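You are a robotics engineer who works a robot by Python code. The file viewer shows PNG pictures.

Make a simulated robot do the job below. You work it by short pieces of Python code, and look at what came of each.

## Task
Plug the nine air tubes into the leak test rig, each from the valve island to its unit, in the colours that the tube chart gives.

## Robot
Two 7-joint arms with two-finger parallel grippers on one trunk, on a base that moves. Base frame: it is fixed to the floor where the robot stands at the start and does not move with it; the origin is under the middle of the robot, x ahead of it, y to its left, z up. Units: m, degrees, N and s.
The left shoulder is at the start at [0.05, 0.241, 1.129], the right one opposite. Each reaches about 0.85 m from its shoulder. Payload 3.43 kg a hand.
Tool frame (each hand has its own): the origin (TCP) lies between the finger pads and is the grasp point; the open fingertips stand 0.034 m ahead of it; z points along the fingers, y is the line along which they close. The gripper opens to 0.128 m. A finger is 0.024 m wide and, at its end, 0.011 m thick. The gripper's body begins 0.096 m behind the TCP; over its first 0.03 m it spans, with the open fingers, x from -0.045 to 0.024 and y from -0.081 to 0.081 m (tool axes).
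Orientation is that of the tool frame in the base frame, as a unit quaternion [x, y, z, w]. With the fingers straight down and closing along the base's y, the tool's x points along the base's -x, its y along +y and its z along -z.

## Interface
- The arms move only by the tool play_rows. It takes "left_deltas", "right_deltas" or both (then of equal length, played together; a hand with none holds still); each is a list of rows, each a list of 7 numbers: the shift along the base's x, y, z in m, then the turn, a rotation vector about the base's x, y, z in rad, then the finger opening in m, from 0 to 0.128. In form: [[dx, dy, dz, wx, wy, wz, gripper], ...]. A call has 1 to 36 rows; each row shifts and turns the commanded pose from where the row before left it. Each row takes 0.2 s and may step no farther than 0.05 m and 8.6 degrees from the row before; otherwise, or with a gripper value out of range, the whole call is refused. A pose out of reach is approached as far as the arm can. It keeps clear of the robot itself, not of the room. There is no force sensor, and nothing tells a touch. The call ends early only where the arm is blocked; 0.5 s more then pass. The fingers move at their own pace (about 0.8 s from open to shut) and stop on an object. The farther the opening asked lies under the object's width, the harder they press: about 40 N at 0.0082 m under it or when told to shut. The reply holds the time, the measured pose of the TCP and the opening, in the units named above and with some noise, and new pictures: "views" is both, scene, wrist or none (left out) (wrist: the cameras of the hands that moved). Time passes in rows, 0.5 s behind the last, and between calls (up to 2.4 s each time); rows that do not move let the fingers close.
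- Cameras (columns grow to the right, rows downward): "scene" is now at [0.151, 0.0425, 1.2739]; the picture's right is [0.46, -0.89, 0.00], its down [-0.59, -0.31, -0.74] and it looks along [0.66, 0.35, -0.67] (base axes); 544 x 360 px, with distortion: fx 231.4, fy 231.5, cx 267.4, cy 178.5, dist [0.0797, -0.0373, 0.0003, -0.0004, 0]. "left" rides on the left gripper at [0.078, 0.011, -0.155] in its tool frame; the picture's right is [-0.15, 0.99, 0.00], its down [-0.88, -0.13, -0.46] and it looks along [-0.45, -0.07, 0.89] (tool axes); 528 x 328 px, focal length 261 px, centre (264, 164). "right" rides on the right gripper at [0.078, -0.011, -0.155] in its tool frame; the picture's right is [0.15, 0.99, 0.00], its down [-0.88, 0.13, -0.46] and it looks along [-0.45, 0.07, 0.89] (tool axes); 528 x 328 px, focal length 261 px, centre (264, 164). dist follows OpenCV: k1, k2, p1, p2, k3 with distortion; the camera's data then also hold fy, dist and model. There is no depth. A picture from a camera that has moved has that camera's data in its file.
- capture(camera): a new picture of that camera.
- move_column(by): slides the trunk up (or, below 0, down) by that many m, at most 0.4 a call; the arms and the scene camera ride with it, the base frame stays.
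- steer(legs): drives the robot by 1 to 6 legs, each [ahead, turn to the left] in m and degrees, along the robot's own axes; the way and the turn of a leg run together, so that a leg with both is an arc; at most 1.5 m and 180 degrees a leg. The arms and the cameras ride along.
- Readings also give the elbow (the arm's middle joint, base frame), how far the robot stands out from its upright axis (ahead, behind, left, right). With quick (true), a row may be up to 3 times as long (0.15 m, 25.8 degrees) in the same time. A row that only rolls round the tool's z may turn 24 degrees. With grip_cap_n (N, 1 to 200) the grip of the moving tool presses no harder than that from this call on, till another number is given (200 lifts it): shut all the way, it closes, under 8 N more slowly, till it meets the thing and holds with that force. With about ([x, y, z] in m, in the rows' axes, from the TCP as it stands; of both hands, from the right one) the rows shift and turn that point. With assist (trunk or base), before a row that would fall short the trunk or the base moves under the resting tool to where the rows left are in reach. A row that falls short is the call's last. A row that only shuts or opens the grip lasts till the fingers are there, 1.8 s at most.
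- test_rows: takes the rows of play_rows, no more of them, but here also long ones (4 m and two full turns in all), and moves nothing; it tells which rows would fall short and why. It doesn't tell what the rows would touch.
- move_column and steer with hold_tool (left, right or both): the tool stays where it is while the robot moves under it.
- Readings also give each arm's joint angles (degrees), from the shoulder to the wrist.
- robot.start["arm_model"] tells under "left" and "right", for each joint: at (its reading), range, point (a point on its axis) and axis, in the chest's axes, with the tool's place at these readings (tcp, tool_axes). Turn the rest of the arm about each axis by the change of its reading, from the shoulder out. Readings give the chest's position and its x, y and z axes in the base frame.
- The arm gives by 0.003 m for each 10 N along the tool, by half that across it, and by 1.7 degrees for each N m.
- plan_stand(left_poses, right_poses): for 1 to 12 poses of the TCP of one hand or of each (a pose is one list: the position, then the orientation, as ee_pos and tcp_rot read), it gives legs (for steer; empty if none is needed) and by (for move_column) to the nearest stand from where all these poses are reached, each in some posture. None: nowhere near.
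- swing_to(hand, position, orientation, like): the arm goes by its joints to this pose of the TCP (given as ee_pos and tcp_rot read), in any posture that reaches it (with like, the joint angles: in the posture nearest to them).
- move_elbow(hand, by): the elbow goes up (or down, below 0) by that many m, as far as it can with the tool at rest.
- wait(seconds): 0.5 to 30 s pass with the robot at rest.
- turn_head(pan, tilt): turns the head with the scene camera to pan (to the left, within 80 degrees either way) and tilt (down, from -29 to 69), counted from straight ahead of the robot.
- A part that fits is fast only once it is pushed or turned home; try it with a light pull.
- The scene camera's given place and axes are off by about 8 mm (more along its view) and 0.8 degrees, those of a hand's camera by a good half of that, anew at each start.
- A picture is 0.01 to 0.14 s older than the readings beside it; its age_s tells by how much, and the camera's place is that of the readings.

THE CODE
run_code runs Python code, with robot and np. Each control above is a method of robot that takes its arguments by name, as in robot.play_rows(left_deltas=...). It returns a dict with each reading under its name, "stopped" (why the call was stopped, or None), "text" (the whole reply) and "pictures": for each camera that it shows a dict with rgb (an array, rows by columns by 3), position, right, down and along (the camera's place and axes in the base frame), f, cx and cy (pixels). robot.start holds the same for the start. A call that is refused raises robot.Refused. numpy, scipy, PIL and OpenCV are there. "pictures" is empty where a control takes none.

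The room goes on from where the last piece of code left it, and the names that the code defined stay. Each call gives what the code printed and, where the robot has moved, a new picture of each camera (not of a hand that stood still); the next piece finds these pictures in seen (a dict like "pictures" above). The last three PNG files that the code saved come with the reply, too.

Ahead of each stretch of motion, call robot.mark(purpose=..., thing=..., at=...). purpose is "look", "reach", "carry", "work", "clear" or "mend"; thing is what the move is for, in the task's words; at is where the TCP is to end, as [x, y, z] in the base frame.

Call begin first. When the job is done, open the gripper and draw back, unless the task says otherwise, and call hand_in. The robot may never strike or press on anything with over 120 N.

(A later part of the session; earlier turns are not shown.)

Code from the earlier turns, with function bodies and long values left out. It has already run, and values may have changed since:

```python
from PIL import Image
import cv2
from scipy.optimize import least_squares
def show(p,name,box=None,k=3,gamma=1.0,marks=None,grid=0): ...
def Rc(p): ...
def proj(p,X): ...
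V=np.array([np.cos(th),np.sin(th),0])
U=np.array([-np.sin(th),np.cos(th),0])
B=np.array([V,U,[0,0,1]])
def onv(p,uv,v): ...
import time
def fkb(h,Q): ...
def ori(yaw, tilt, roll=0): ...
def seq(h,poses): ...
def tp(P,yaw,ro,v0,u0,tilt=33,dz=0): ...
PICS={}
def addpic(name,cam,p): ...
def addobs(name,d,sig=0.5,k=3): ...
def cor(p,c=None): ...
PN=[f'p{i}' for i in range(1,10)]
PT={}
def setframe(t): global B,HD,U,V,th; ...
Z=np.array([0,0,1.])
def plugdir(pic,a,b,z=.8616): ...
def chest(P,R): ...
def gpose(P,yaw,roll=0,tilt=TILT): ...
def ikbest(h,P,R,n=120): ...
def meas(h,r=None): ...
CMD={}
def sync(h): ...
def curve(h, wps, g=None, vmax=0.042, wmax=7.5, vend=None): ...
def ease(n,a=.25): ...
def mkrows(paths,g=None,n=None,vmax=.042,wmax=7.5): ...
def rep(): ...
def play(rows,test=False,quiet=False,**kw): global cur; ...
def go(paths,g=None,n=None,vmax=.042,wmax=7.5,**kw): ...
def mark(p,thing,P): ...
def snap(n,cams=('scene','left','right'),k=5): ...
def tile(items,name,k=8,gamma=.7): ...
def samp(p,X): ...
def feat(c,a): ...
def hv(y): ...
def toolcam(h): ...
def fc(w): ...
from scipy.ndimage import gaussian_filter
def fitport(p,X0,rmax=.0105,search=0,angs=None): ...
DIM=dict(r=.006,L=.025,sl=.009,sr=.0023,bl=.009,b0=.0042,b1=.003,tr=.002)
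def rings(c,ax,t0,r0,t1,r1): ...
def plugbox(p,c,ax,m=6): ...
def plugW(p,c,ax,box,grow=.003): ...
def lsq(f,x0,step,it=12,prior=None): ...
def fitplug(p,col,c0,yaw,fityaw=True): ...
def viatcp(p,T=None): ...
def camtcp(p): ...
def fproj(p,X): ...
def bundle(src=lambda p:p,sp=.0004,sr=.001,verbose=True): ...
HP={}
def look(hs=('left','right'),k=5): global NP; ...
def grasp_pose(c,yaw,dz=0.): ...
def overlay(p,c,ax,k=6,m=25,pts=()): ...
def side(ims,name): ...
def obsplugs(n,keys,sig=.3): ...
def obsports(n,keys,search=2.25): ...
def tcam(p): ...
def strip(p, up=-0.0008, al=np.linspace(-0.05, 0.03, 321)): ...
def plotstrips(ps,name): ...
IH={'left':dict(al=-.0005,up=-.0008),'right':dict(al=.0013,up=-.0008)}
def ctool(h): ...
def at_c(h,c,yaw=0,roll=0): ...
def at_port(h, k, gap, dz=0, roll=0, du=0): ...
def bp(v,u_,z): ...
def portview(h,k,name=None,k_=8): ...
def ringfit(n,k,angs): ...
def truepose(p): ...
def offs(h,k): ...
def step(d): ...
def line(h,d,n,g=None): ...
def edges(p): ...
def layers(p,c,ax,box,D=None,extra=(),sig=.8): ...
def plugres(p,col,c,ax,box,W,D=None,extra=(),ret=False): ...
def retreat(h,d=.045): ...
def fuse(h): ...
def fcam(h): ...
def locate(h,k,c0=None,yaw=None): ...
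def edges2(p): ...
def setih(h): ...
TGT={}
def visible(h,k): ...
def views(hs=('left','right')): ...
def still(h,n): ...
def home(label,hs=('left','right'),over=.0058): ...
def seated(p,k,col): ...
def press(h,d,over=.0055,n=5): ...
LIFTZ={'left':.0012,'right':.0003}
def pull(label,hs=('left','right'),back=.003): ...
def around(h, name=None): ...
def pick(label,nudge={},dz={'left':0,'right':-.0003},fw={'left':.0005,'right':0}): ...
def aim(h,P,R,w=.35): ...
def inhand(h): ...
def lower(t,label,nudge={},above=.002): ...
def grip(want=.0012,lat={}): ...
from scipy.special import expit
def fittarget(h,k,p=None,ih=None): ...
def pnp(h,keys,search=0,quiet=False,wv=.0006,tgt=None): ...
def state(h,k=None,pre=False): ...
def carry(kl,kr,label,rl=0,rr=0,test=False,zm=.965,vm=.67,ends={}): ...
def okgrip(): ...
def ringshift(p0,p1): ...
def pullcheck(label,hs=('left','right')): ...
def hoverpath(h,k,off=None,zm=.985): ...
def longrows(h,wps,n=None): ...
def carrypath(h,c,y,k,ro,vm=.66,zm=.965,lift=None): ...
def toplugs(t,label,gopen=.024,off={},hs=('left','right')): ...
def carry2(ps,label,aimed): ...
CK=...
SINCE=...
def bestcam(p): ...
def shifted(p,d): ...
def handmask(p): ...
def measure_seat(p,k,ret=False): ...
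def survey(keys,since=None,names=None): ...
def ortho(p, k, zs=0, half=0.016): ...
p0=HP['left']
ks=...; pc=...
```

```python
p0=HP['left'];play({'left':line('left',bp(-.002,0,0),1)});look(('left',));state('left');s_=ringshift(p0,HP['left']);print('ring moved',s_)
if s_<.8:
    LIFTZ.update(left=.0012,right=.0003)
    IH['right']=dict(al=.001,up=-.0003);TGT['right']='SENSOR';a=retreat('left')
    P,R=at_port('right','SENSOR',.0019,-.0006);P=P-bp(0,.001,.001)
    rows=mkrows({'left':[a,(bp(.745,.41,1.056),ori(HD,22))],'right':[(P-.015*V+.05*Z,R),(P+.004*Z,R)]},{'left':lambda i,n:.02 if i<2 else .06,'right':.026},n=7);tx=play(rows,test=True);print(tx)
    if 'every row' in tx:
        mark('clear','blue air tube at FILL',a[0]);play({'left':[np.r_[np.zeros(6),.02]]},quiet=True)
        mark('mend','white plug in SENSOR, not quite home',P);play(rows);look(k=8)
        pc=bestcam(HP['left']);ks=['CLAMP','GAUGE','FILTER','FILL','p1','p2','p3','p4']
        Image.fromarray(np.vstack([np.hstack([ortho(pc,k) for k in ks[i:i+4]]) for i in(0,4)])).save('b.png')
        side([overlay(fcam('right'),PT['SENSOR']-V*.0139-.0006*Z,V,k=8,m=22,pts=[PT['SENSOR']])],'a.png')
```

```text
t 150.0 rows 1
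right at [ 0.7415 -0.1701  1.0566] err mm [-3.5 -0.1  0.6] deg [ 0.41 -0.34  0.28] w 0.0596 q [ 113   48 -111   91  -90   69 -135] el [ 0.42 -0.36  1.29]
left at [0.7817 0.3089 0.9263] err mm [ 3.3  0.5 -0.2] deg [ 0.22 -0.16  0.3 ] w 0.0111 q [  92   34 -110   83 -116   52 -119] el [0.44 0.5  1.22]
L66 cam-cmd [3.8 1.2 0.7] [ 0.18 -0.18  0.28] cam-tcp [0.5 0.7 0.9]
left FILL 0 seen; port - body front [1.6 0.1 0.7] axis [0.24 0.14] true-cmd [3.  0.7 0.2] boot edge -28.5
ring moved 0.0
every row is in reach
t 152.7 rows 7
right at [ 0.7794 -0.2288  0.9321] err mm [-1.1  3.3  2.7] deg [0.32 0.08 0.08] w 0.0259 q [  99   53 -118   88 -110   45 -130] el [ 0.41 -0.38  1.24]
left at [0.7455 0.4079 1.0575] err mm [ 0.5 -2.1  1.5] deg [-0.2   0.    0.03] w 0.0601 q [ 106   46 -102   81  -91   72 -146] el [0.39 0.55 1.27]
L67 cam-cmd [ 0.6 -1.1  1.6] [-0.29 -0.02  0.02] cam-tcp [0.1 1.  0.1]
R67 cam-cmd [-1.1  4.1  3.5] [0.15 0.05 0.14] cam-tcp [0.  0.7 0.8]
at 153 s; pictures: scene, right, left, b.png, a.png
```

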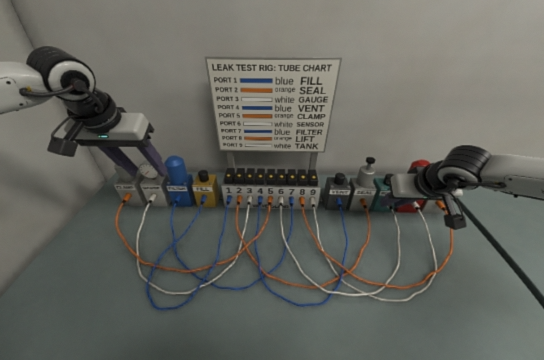

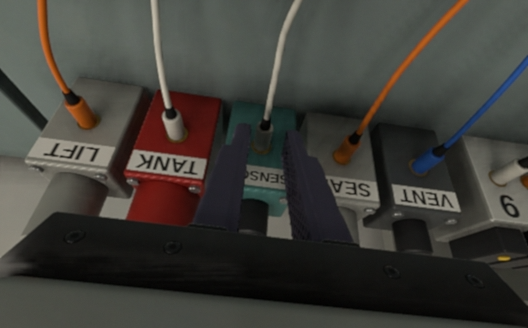

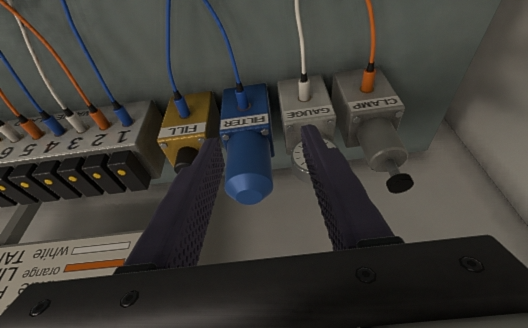

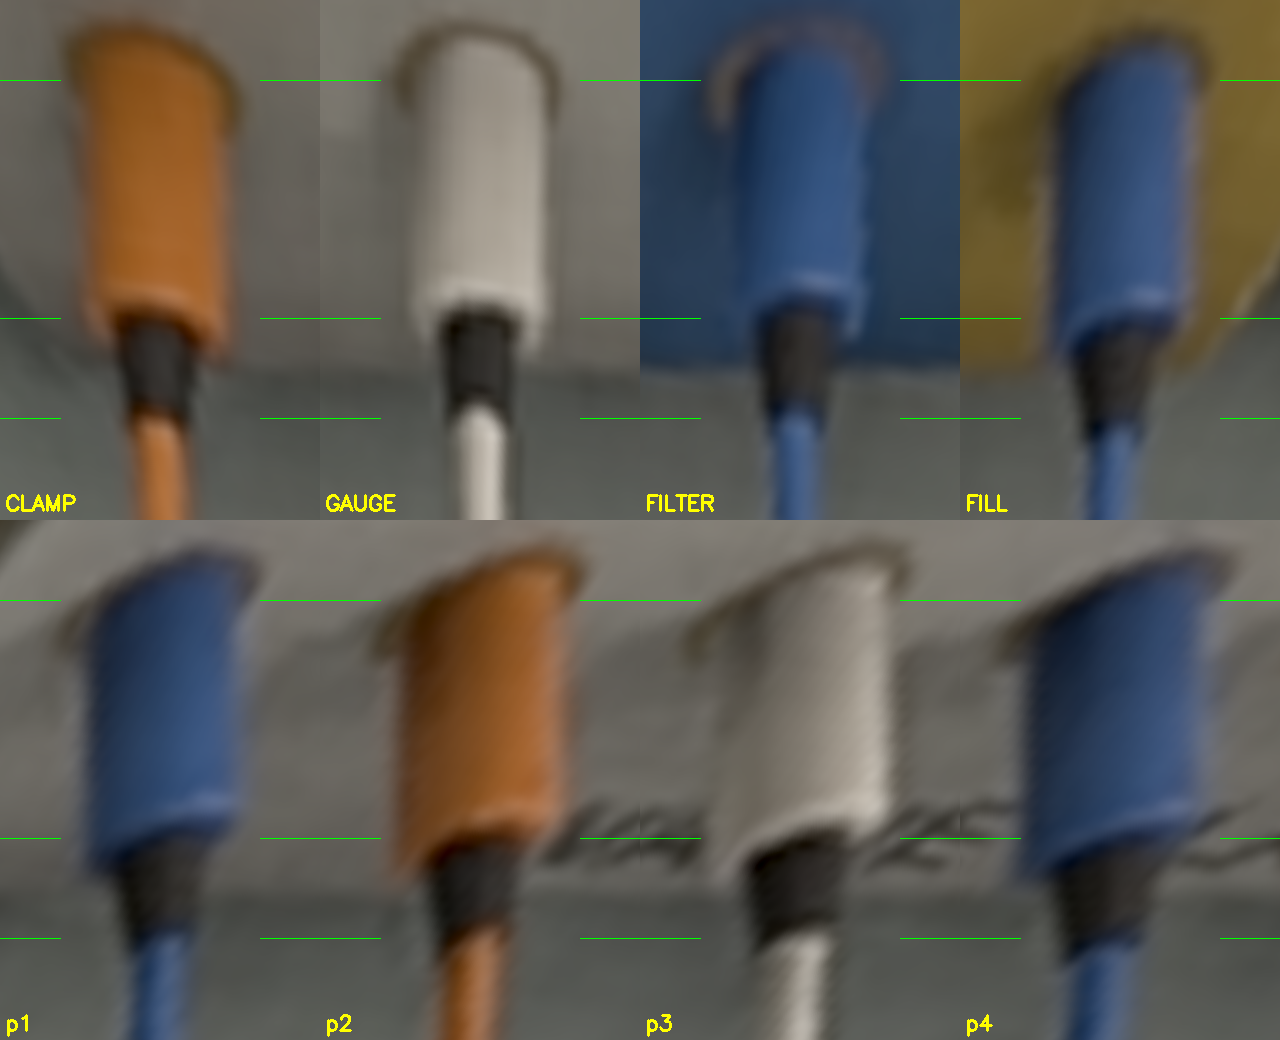

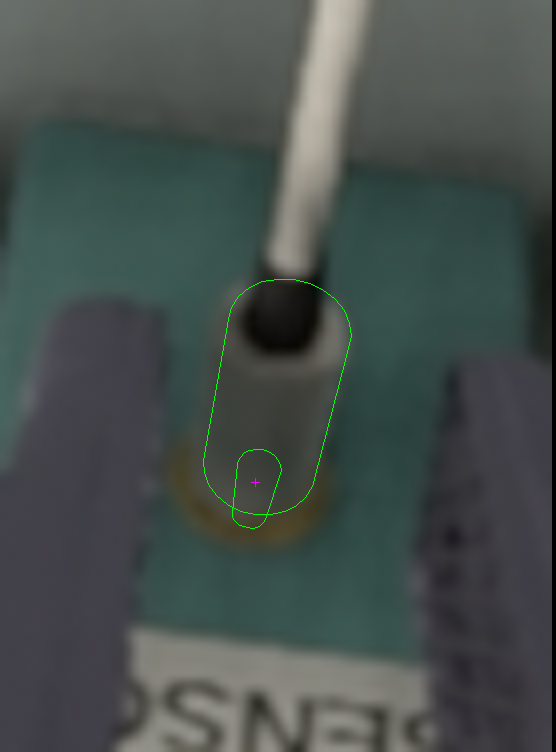

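```python
INHAND={'FILL':('L65','L66'),'p8':('L54',),'CLAMP':('L41',),'LIFT':('R54',),'SENSOR':('R48','R67'),'VENT':('R35',),'p1':('R61',),'p9':('L17',),'TANK':('R17',),'p6':('L48',),'p5':('R41',),'p4':('L35',),'p2':('L29',),'SEAL':('R29',),'GAUGE':('L23',),'p3':('R23',),'p7':('R11',),'FILTER':('L12',)}
SINCE['FILL']=67
def ringobs(p,pc,k):
    uv=proj(pc,rings(PT[k],V,-.001,.011,0,.011))
    if ((PT[k]-pc['position'])@pc['along'])<.1 or uv[:,0].min()<3 or uv[:,0].max()>524 or uv[:,1].min()<3 or uv[:,1].max()>324: return
    box=(max(0,int(uv[:,0].min())-6),max(0,int(uv[:,1].min())-6),min(528,int(uv[:,0].max())+7),min(328,int(uv[:,1].max())+7));hm=handmask(p)[box[1]:box[3],box[0]:box[2]]
    if hm.mean()>.08: return
    a=p['rgb'][box[1]:box[3],box[0]:box[2]].reshape(-1,3);yy,xx=np.mgrid[box[1]:box[3],box[0]:box[2]];px=np.c_[xx.ravel(),yy.ravel()].astype(float);sig={'left':.7,'right':.9}[p['cam']]
    X=onv(pc,px,PT[k]@V)-PT[k];s=np.c_[X@U,X@Z];d=np.zeros(2);wmm=sig*.55*np.linalg.norm(PT[k]-pc['position'])/261
    for it in range(3):
        q=shifted(pc,proj(pc,PT[k]+d[0]*U+d[1]*Z)-proj(pc,PT[k]));sil=layers(q,PT[k]-V*.0128,V,box,dict(DIM,sl=1e-4,r=.0064,L=.0254),sig=sig).sum(-1).ravel()
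        m=(sil<.12)&(np.linalg.norm(s-d,axis=1)<.0115)&(s[:,1]-d[1]>-.004)&(hm.ravel()==0)
        if m.sum()<25: return
        y=np.c_[a[m,0]-a[m,2],a[m].mean(1)*.5]
        def f(x):
            r=np.linalg.norm(s[m]-x*1e-3,axis=1);A=np.c_[expit((.0083-r)/wmm),np.ones(len(r)),s[m]*100];return (A@np.linalg.lstsq(A,y,rcond=None)[0]-y).ravel()/y.std(0).sum()
        o=least_squares(lambda x:f(x-10),d*1e3+10,diff_step=.005);d=(o.x-10)*1e-3
    if np.abs(d).max()<.0045 and np.sqrt(np.mean(o.fun**2))<.3: return proj(pc,PT[k]+d[0]*U+d[1]*Z)
CAMS={}
def refcam(n):
    if n in CAMS: return CAMS[n]
    p=PICS[n];pc=bestcam(p)
    for it in range(2):
        o=[(k,q,.15) for k,q,*_ in p.get('obs',[])]
        for k in CK:
            if int(n[1:])>=SINCE[k] and k!='FILL':
                q=ringobs(p,pc,k)
                if q is not None: o.append((k,q,.5))
        if o:
            X=np.array([PT[k] for k,q,s in o]);uv=np.array([q for k,q,s in o]);sg=np.array([s for k,q,s in o])[:,None]
            x=least_squares(lambda x:np.r_[((fproj(cor(pc,x),X)-uv)/sg).ravel(),x[:3]/.001,x[3:]/.002],np.zeros(6),x_scale=.001,loss='soft_l1').x;pc=cor(pc,x)
    CAMS[n]=pc;return pc
def rearobs(n,k,inh=False):
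    p=PICS[n];pc=refcam(n);rear=PT[k]-V*DIM['L'];c=PT[k]-V*DIM['L']/2;uv=proj(pc,rings(rear,V,-.003,.007,.01,.007))
    if (rear-pc['position'])@pc['along']<.1 or uv[:,0].min()<3 or uv[:,0].max()>524 or uv[:,1].min()<3 or uv[:,1].max()>324 or np.linalg.norm(rear-pc['position'])>.45: return
    box=(max(0,int(uv[:,0].min())-6),max(0,int(uv[:,1].min())-6),min(528,int(uv[:,0].max())+7),min(328,int(uv[:,1].max())+7))
    if not inh and handmask(p)[box[1]+5:box[3]-5,box[0]+5:box[2]-5].mean()>.03: return
    a=p['rgb'][box[1]:box[3],box[0]:box[2]].reshape(-1,3);yy,xx=np.mgrid[box[1]:box[3],box[0]:box[2]];px=np.c_[xx.ravel(),yy.ravel()].astype(float);sig={'left':.7,'right':.9}[p['cam']];e=np.array([0,-.8])
    for it in range(2):
        q2=shifted(pc,e);W=np.zeros(xx.shape,np.uint8);cv2.fillConvexPoly(W,cv2.convexHull((proj(q2,rings(rear,V,0,.005,.009,.0045))-box[:2]).round().astype(np.int32)),1);W=W.ravel()>0;y=a[W];t=(px[W]-proj(q2,rear))/6
        def f(x):
            Lr=layers(shifted(pc,x),c,V,box,dict(DIM,sl=1e-4),sig=sig).reshape(-1,5)[W];b=Lr[:,0];A=np.c_[Lr[:,[0,1,4]],1-Lr[:,[0,1,4]].sum(1),b*t[:,0],b*t[:,1]]
            return (A@np.linalg.solve(A.T@A+np.diag([1e-6,1e-6,1e-6,.02,.05,.05]),A.T@y)-y).ravel()/y.std(0).mean()
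        e,eb=lsq(f,e,[.3,.3],it=6)
    if eb<.4 and np.abs(e).max()<6: return proj(pc,rear)+e
def survey2(keys,views_,use_inhand=True):
    for k in keys:
        o=[(n,rearobs(n,k)) for n in views_ if int(n[1:])>=SINCE[k]]+[(n,rearobs(n,k,True)) for n in INHAND[k] if use_inhand];o=[(n,q) for n,q in o if q is not None]
        rear=PT[k]-V*DIM['L'];f=lambda x:np.concatenate([(proj(CAMS[n],rear+(x*1e-3)@B)-q)/.35 for n,q in o]+[(x[1:]-[0,-1])/1.5])
        s=least_squares(f,np.zeros(3),loss='soft_l1');sd=np.sqrt(np.diag(np.linalg.inv(s.jac.T@s.jac)))
        print(f'{k:7s} gap {-s.x[0]:5.2f} +-{sd[0]:.2f} rear u,z {s.x[1:].round(1)} rms {np.sqrt(np.mean(s.fun**2))*.35:.2f}',' '.join(n for n,q in o))
VW=['R21','L21','L27','R27','L33','R33','R39','L39','L45','R45','L52','R52','L58','R58','L62','R62','L66','L67','R67']
t0=time.time();survey2(list(CK),VW);print(time.time()-t0)
```

```text
p1      gap  0.32 +-0.38 rear u,z [-0.2 -0.8] rms 0.42 L62 L66 L67 R61
FILL    gap  1.55 +-0.99 rear u,z [-0. -1.] rms 0.01 L67
p2      gap  0.40 +-0.22 rear u,z [ 0.5 -0.4] rms 0.48 L33 R39 L45 L62 L66 L67 L29
SEAL    gap  0.27 +-0.26 rear u,z [ 0.2 -1.1] rms 0.25 R33 R45 L52 R62 R67
p3      gap  0.56 +-0.18 rear u,z [0.5 0.2] rms 0.49 R39 L45 L52 R58 L62 L66 L67 R23
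GAUGE   gap  0.32 +-0.21 rear u,z [-0.2 -0.5] rms 0.31 L39 R58 L62 L66 L67 L23
p4      gap  0.40 +-0.18 rear u,z [ 0.3 -1.2] rms 0.45 L45 L52 R58 L62 L66 L67 L35
VENT    gap  0.60 +-0.24 rear u,z [ 0.3 -1.2] rms 0.31 L45 R45 L52 R62 R67
p5      gap  0.64 +-0.20 rear u,z [ 1.8 -0.3] rms 0.90 L52 R58 L62 R62 L67 R41
CLAMP   gap  1.00 +-0.85 rear u,z [ 0.4 -1.6] rms 0.08 L58 L67
p6      gap  0.34 +-0.28 rear u,z [ 0.3 -0.6] rms 0.36 L52 R58 R62 L48
SENSOR  gap  1.25 +-0.49 rear u,z [-0.1 -1.1] rms 0.40 R52 R62 R48 R67
p7      gap  0.46 +-0.17 rear u,z [ 0.4 -1.2] rms 0.18 R21 L27 R27 L33 R33 R39 R62
FILTER  gap  0.29 +-0.24 rear u,z [ 0.3 -0.4] rms 0.48 L21 L39 L58 R58 L62 L66 L67
p8      gap  1.89 +-0.94 rear u,z [-0.5 -1.4] rms 0.08 R62
LIFT    gap  1.17 +-1.01 rear u,z [0.8 0.1] rms 0.17 R62 R67
p9      gap  0.52 +-0.17 rear u,z [-0.2 -2. ] rms 0.32 R21 R27 L33 R33 R39 L45 R62 L17
TANK    gap  0.98 +-0.39 rear u,z [0.1 0.7] rms 0.34 R27 R45 R52 R62 R67 R17
32.516785860061646
at 153 s; pictures: none, as the robot has not moved
```

```python
def frontgap(n,k,inh=False,dbg=False):
    p=PICS[n];pc=refcam(n);uv=proj(pc,rings(PT[k],V,-.008,.011,0,.011))
    if ((PT[k]-pc['position'])@pc['along'])<.1 or uv[:,0].min()<3 or uv[:,0].max()>524 or uv[:,1].min()<3 or uv[:,1].max()>324 or np.linalg.norm(PT[k]-pc['position'])>.43: return
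    box=(max(0,int(uv[:,0].min())-6),max(0,int(uv[:,1].min())-6),min(528,int(uv[:,0].max())+7),min(328,int(uv[:,1].max())+7));hm=handmask(p)[box[1]:box[3],box[0]:box[2]]
    if not inh and hm[5:-5,5:-5].mean()>.05: return
    a=p['rgb'][box[1]:box[3],box[0]:box[2]].reshape(-1,3);yy,xx=np.mgrid[box[1]:box[3],box[0]:box[2]];px=np.c_[xx.ravel(),yy.ravel()].astype(float);sig={'left':.7,'right':.9}[p['cam']];ss=8
    def fill(im,X,q,v): cv2.fillConvexPoly(im,cv2.convexHull(np.round(((fproj(q,X)-box[:2]+.5)*ss-.5)*16).astype(np.int32)),v,8,4)
    def lay(x):
        q=shifted(pc,x[:2]);im=np.zeros((xx.shape[0]*ss,xx.shape[1]*ss),np.uint8)
        fill(im,rings(PT[k],V,0,.0083,0,.0083),q,1);fill(im,rings(PT[k],V,0,.0053,0,.0053),q,2);fill(im,rings(PT[k]+x[3]*1e-3*U,V,-.024,.0059,-x[2]*1e-3,.0059),q,3)
        return np.stack([gaussian_filter((im==j).reshape(xx.shape[0],ss,xx.shape[1],ss).mean((1,3)),sig,mode='nearest').ravel() for j in range(4)],1)
    x=np.array([0,0,.8,0.])
    if inh:
        best=[]
        m0=(px[:,0]>{'left':256,'right':260.5}[p['cam']])&(px[:,0]<{'left':267,'right':271.5}[p['cam']])
    for it in range(2):
        X=onv(shifted(pc,x[:2]),px,PT[k]@V)-PT[k];s=np.c_[X@U,X@Z];m=(np.linalg.norm(s,axis=1)<.0115)&(s[:,1]>-.003)&(m0 if inh else hm.ravel()==0);y=a[m];t=s[m]*100
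        y=np.c_[y.mean(1)*.6,y[:,0]-y[:,1],y[:,1]-y[:,2]]
        def f(x):
            Lr=lay(x)[m];A=np.c_[Lr[:,0]+Lr[:,2]*(k in PN+['CLAMP','GAUGE','SEAL','LIFT']),Lr[:,1],Lr[:,3],Lr[:,2]*(k not in PN+['CLAMP','GAUGE','SEAL','LIFT']),Lr[:,0:1]*t,Lr[:,3:4]*t,Lr[:,3]*t[:,0]**2]
            return np.r_[(A@np.linalg.solve(A.T@A+np.diag([1e-6]*3+[.01]+[.05]*5),A.T@y)-y).ravel()/y.std(0).sum(),x[3]*.4]
        x,e=lsq(f,x,[.25,.25,.35,.3],it=8)
    return x[2],e,x
t0=time.time()
for k in CK:
    o=[(n,frontgap(n,k)) for n in VW if int(n[1:])>=SINCE[k]];o=[(n,r) for n,r in o if r]
    print(f'{k:7s}{CK[k]} median {np.median([r[0] for n,r in o]):5.2f} ',' '.join(f'{n}:{r[0]:.1f}' for n,r in o))
print('known short',[round(frontgap(n,k,True)[0],1) for n,k in(('R7','p7'),('R59','p1'))],'then home',[round(frontgap(n,k,True)[0],1) for n,k in(('R10','p7'),('R61','p1'))])
print({k:[round(float(frontgap(n,k,True)[0]),1) for n in INHAND[k] if n!='R67'] for k in INHAND});print(time.time()-t0)
```

```text
p1     b median -0.43  L62:-0.4 L66:-0.3 L67:-0.6
FILL   b median  1.00  L67:1.0
p2     o median -0.86  L33:-2.1 R39:-0.9 L45:-1.6 L58:-0.5 L62:-0.9 L66:-0.8 L67:-0.3
SEAL   o median -0.39  R33:-0.6 R45:-0.9 L52:-0.4 R52:-0.4 R62:0.0 R67:0.3
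p3     w median -0.67  L45:-0.3 L52:-0.9 R58:-1.3 L62:-0.7 L66:-0.6 L67:0.2
GAUGE  w median -0.49  L39:-1.1 R58:-0.4 L62:-0.5 L66:-0.5 L67:-0.1
p4     b median -0.10  L45:0.3 L52:-0.2 R58:-0.4 L62:-0.1 L66:-0.1
VENT   b median  1.31  L45:0.7 R45:1.9 L52:0.6 R62:1.3 R67:1.7
p5     o median -1.26  L52:-2.0 R58:-1.3 L62:-0.8 L66:-1.2
CLAMP  o median -0.73  L58:-1.0 L67:-0.5
p6     w median -0.29  L52:-0.3 R58:-1.0 R62:-0.3
SENSOR w median  1.36  R52:1.2 R62:1.5
p7     b median -0.15  R21:-0.1 L27:0.0 R27:-0.1 L33:-0.2 R33:-0.1 R39:-0.2 R62:-0.4
FILTER b median  0.68  R21:1.4 L21:0.8 L27:0.3 L39:0.7 L58:1.0 R58:1.9 L62:0.6 L66:0.5 L67:-0.2
p8     o median -0.90  R62:-0.9
LIFT   o median -0.70  R62:-0.4 R67:-1.0
p9     w median  0.06  R21:-0.1 L27:-0.4 R27:0.1 L33:0.5 R33:0.3 R39:0.0 L45:0.1 R45:-0.2 R62:0.1 R67:-0.0
TANK   w median -0.05  R27:0.0 R45:-0.1 R62:0.7 R67:-0.2
known short [np.float64(2.9), np.float64(2.3)] then home [np.float64(0.3), np.float64(0.3)]
{'FILL': [-1.8, -1.7], 'p8': [-0.9], 'CLAMP': [-0.2], 'LIFT': [-0.4], 'SENSOR': [1.2], 'VENT': [3.2], 'p1': [0.3], 'p9': [-0.7], 'TANK': [1.1], 'p6': [-1.7], 'p5': [-1.4], 'p4': [0.4], 'p2': [-1.1], 'SEAL': [0.1], 'GAUGE': [-1.8], 'p3': [-0.1], 'p7': [0.4], 'FILTER': [1.5]}
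31.37836766242981
at 153 s; pictures: none, as the robot has not moved
```

```python
pc=refcam('R67');t=cor(toolcam('right'));Rt=Rc(pc)@Rc(t).T;Pt=pc['position']-Rt@t['position']
c=PT['SENSOR']-V*.0135-.0005*Z;d=c-(Pt+Rt@ctool('right'));print('to go',(B@d*1e3).round(1),'lag',(B@(Pt-CMD['right'][0])*1e3).round(1))
d=d+bp(0,.0004,.0004)
mark('mend','white plug in SENSOR, not quite home',CMD['right'][0]+d)
play({'right':line('right',d,2)});look(('right',))
n=HP['right']['name'];pc=refcam(n);Rt=Rc(pc)@Rc(t).T;Pt=pc['position']-Rt@t['position'];d=c-(Pt+Rt@ctool('right'));print('left over',(B@d*1e3).round(1))
side([overlay(pc,c,V,k=8,m=22,pts=[PT['SENSOR']])],'a.png')
if np.abs(B@d).max()<.0025:
    play({'right':[np.r_[d*.7,0,0,0,0],np.zeros(7)]});look(('right',));views(('right',))
```

```text
to go [ 1.4 -3.1 -5.8] lag [-1.   4.   2.9]
t 153.4 rows 2
right at [ 0.7804 -0.2333  0.9266] err mm [-1.5  1.6  2.6] deg [0.29 0.08 0.18] w 0.0259 q [  98   53 -118   88 -110   44 -130] el [ 0.41 -0.38  1.23]
left at [0.746  0.4079 1.0575] err mm [ 1.  -2.1  1.5] deg [-0.05 -0.02 -0.17] w 0.0601 q [ 106   46 -102   81  -91   72 -146] el [0.39 0.55 1.27]
R68 cam-cmd [-1.2  3.3  2.9] [0.13 0.16 0.21] cam-tcp [0.4 1.7 0.3]
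left over [-0.7  0.8  0. ]
t 155.0 rows 2
right at [ 0.7815 -0.2323  0.9262] err mm [0.1 2.1 2.2] deg [0.28 0.19 0.3 ] w 0.0112 q [  98   53 -118   88 -110   44 -130] el [ 0.41 -0.38  1.23]
left at [0.7459 0.4081 1.0574] err mm [ 0.9 -1.9  1.4] deg [-0.07 -0.02 -0.06] w 0.0601 q [ 106   46 -102   81  -91   72 -146] el [0.39 0.55 1.27]
R69 cam-cmd [-1.5  3.1  2.9] [0.24 0.22 0.33] cam-tcp [-1.6  1.   0.7]
at 155 s; pictures: scene, right, a.png, b.png
```

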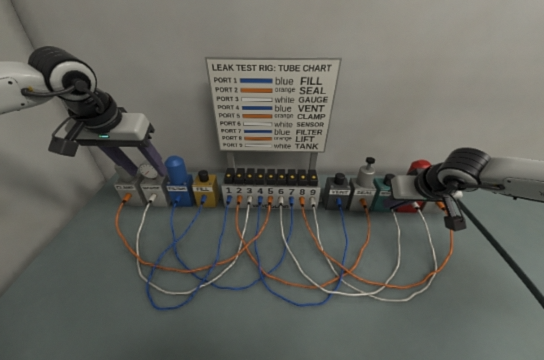

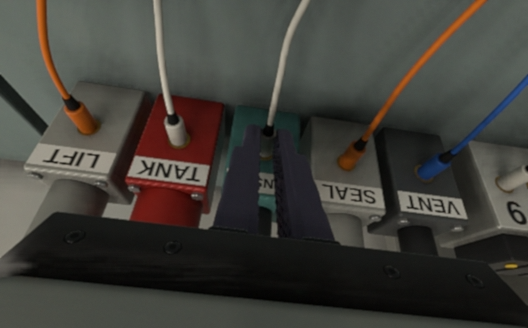

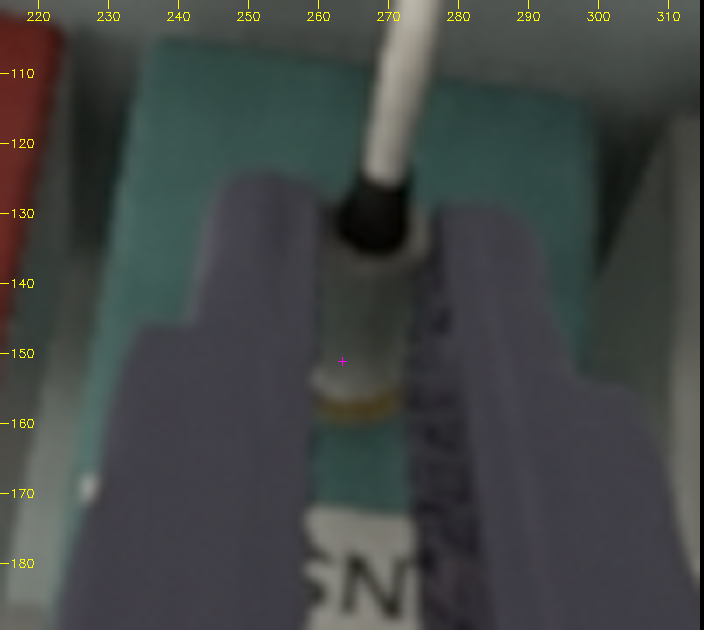

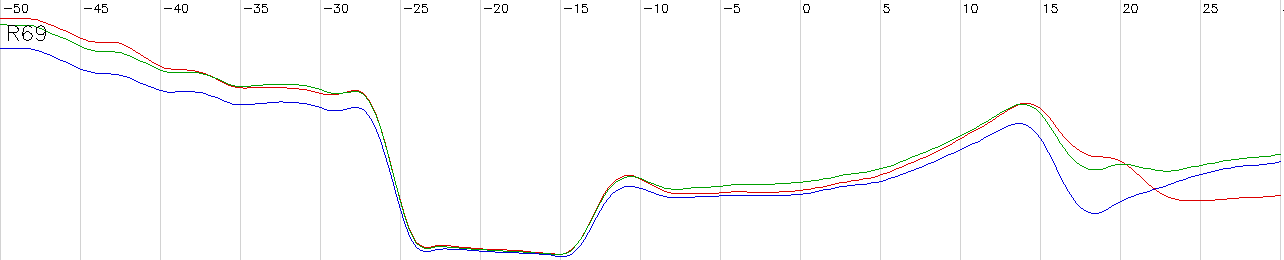

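```python
p0=HP['right']
mark('work','white air tube home into SENSOR',CMD['right'][0]+V*.002)
play({'right':line('right',bp(.0092,0,.0005),3)});look(('right',));print('ring moved',ringshift(p0,HP['right']),'boot',edges2(p0),edges2(HP['right']))
side([show(p,None,(235,120,295,180),10,.6,grid=10) for p in (p0,HP['right'])],'a.png');plotstrips([p0,HP['right']],'b.png')
```

```text
t 156.1 rows 3
right at [ 0.7815 -0.2324  0.927 ] err mm [-9.2  2.   2.5] deg [0.07 1.07 0.2 ] w 0.011 q [  98   52 -118   86 -108   45 -132] el [ 0.41 -0.37  1.23]
left at [0.7431 0.4087 1.0589] err mm [-1.9 -1.3  2.9] deg [ 0.02 -0.15 -0.04] w 0.0601 q [ 106   46 -102   81  -91   72 -146] el [0.39 0.55 1.27]
R70 cam-cmd [-8.9  3.2  3.9] [0.08 1.15 0.26] cam-tcp [0.2 1.2 1.4]
ring moved -0.3 boot -25.500000000000004 -26.000000000000004
at 156 s; pictures: scene, a.png, b.png
```

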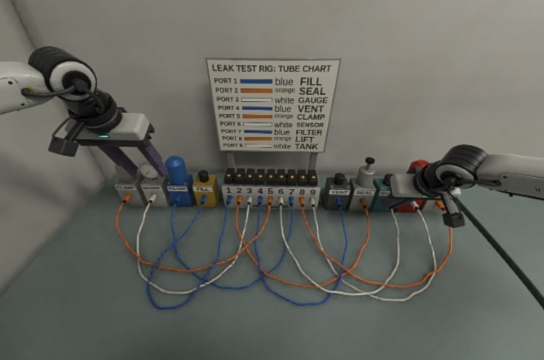

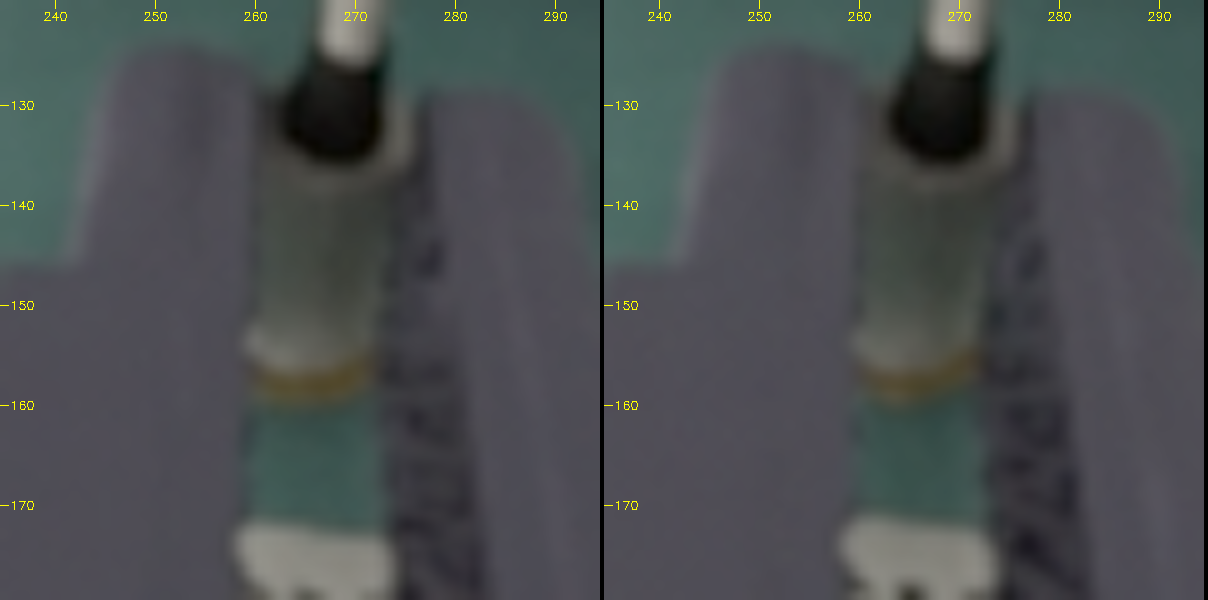

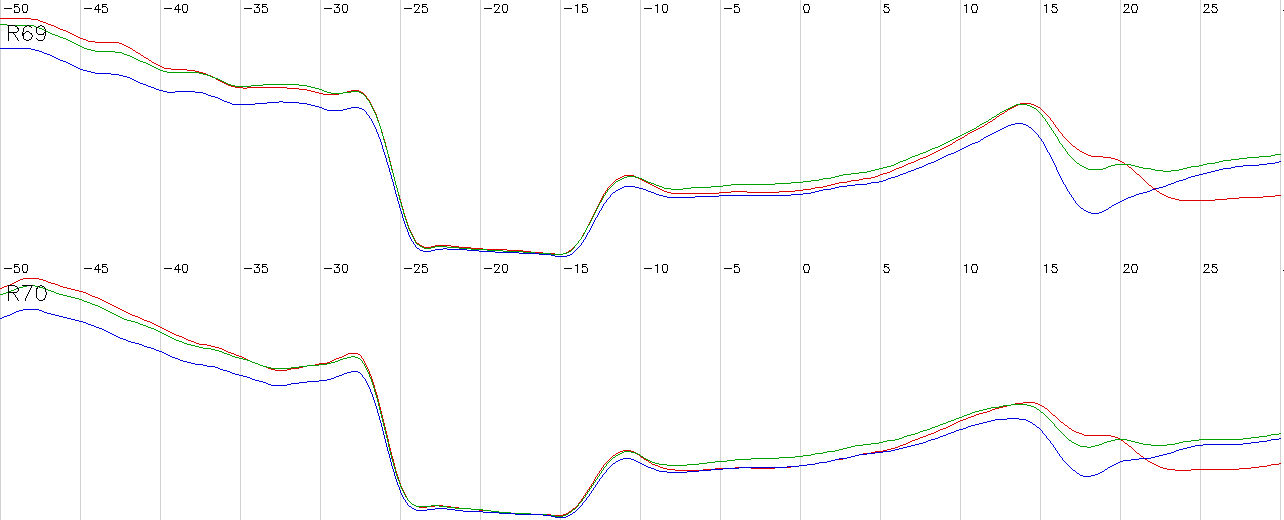

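```python
p1_=HP['right']
play({'right':line('right',bp(.003,0,.0012),2)});look(('right',));print('ring moved',ringshift(p1_,HP['right']),'boot',edges2(p1_),edges2(HP['right']))
side([show(p,None,(235,120,295,180),10,.6,grid=10) for p in (p0,HP['right'],PICS['R17'])],'a.png');plotstrips([p1_,HP['right']],'b.png')
for n in('R69','R70',HP['right']['name']): print(n,frontgap(n,'SENSOR',True)[0])
```

```text
t 156.6 rows 2
right at [ 0.7819 -0.2325  0.9274] err mm [-11.8   1.9   1.7] deg [0.23 1.63 0.35] w 0.011 q [  98   52 -117   85 -106   45 -134] el [ 0.42 -0.37  1.23]
left at [0.7432 0.4084 1.0597] err mm [-1.8 -1.6  3.7] deg [ 0.01 -0.26 -0.04] w 0.0601 q [ 106   46 -102   81  -91   72 -146] el [0.39 0.55 1.27]
R71 cam-cmd [-12.7   2.3   2.5] [0.16 1.68 0.28] cam-tcp [-0.9  0.4  0.8]
ring moved 0.0 boot -26.000000000000004 -25.500000000000004
R69 1.7382221945859857
R70 1.7304939694097479
R71 1.6981002309841906
at 157 s; pictures: scene, a.png, b.png
```

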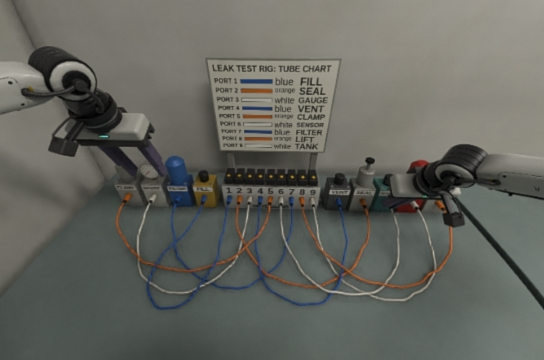

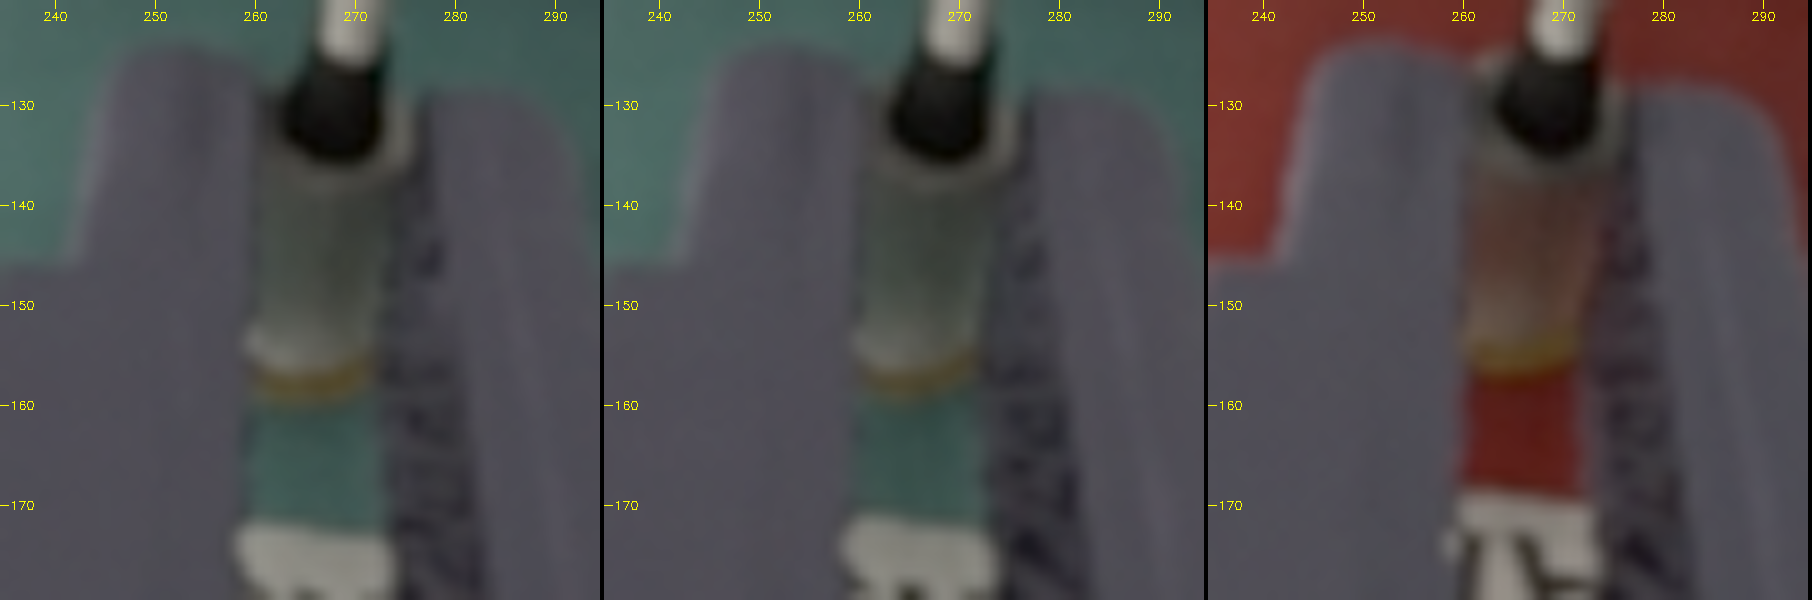

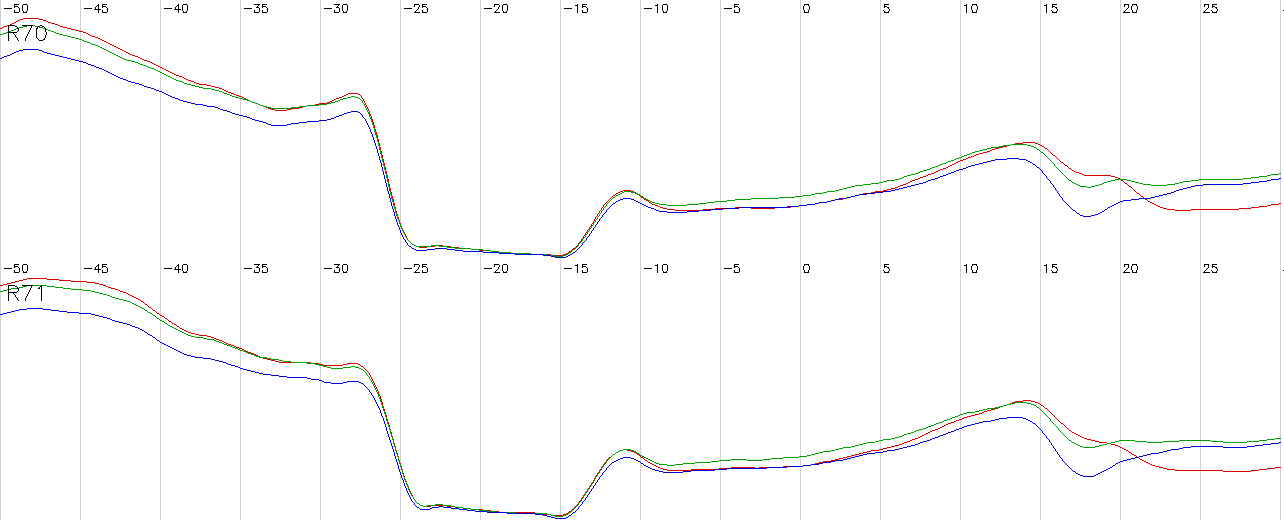

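```python
p0=HP['right']
mark('work','light pull on the white plug in SENSOR',CMD['right'][0]+bp(-.0145,0,-.0017))
play({'right':line('right',bp(-.0145,0,-.0017),3)});look(('right',));print('ring moved',ringshift(p0,HP['right']),ringshift(PICS['R69'],HP['right']))
side([show(p,None,(235,120,295,180),10,.6,grid=10) for p in (p0,HP['right'])],'a.png')
```

```text
t 157.5 rows 3
right at [ 0.7814 -0.2311  0.9274] err mm [2.2 3.3 3.4] deg [ 0.38 -0.19  0.58] w 0.011 q [  98   53 -117   88 -110   44 -130] el [ 0.41 -0.38  1.23]
left at [0.7467 0.4093 1.0562] err mm [ 1.7 -0.7  0.2] deg [-0.09 -0.02  0.05] w 0.0601 q [ 106   46 -102   81  -91   72 -146] el [0.39 0.55 1.27]
R72 cam-cmd [1.5 2.7 4.2] [ 0.38 -0.05  0.59] cam-tcp [-0.7 -0.6  0.8]
ring moved -0.5 -0.9
at 158 s; pictures: scene, a.png
```

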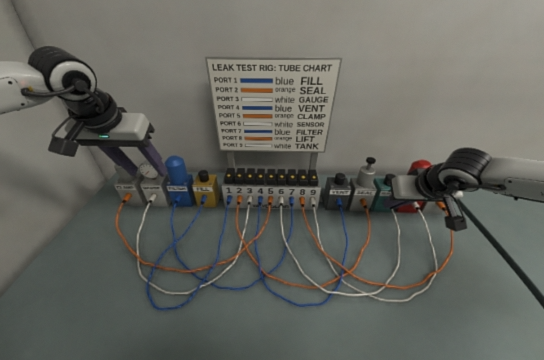

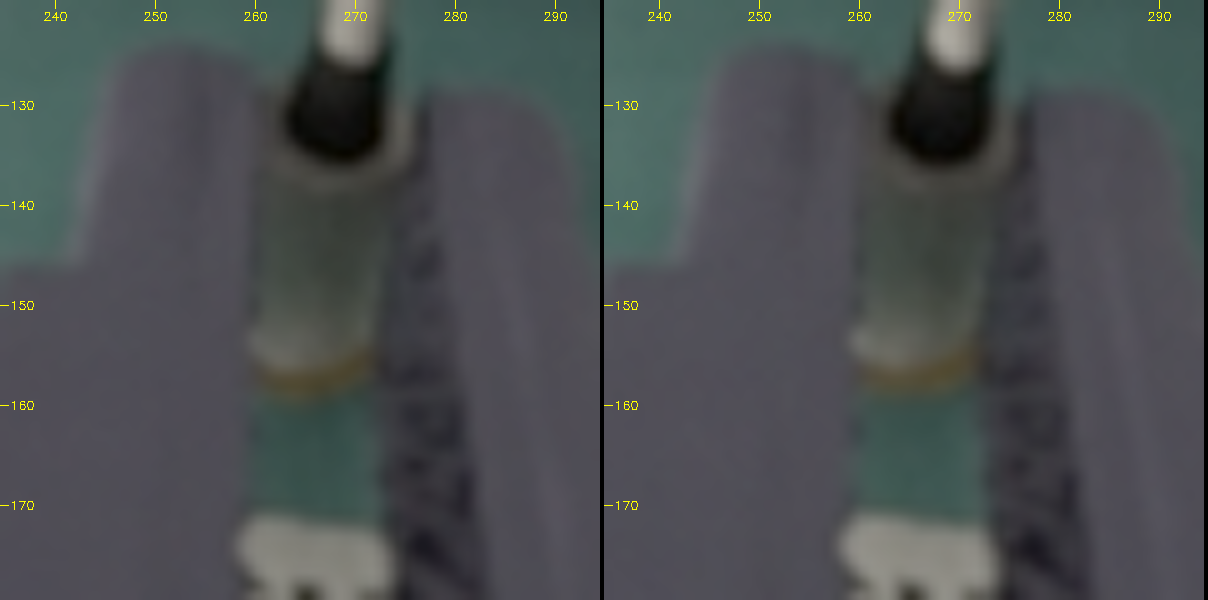

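```python
import inspect
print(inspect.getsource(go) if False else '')
print(CMD)
mark('clear','SENSOR plug',bp(.68,-.20,1.06))
r=play({'right':[np.r_[np.zeros(6),.02]]})
r=go({'right':[retreat('right'),(bp(.68,-.20,1.06),ori(HD,22))],'left':[(bp(.68,.41,1.06),ori(HD,22))]}, g={'right':lambda i,n:.02 if i<2 else .08,'left':.08})
```

```text
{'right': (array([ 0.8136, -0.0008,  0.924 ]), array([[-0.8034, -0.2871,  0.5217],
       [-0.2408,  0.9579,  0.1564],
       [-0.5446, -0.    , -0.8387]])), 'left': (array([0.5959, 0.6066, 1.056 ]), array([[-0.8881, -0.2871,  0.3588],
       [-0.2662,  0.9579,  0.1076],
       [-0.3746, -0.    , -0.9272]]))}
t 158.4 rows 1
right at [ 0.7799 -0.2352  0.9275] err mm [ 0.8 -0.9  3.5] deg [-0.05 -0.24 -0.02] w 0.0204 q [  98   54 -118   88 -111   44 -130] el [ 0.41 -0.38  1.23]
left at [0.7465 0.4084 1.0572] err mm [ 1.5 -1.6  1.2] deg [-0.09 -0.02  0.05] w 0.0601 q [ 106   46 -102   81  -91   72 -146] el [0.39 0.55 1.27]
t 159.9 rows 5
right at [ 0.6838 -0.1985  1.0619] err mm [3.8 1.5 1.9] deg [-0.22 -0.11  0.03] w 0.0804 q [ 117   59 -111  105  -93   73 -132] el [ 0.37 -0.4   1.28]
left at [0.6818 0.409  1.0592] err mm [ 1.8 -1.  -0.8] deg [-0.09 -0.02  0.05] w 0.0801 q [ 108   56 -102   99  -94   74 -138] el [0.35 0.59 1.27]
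at 160 s; pictures: scene, right, left
```

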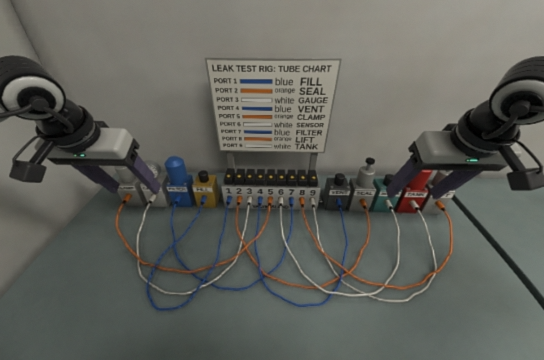

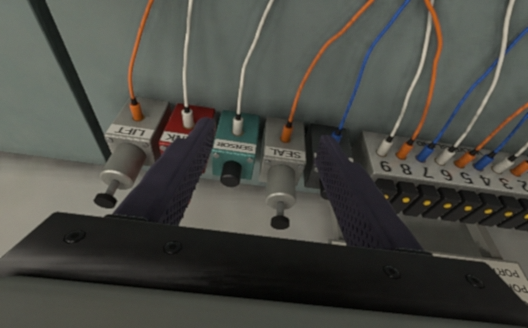

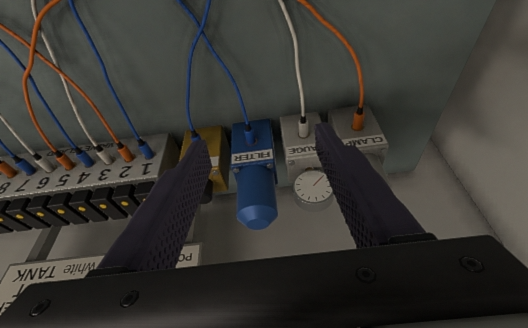

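```python
from PIL import Image
def avg(cam,k=6):
    a=[robot.capture(camera=cam)['pictures'][cam]['rgb'].astype(float) for _ in range(k)]
    return np.mean(a,0)
s=avg('scene')
im=Image.fromarray(np.clip(s*1.35,0,255).astype(np.uint8)).crop((90,50,480,320)).resize((1560,1080),Image.LANCZOS); im.save('final_scene.png')
for h,box in (('right',(80,0,528,230)),('left',(0,0,420,230))):
    s=avg(h)
    im=Image.fromarray(np.clip(s*1.3,0,255).astype(np.uint8)).crop(box); im=im.resize((im.width*3,im.height*3),Image.LANCZOS).rotate(180); im.save(f'final_{h}.png')
```

```text
at 160 s; pictures: final_scene.png, final_right.png, final_left.png
```

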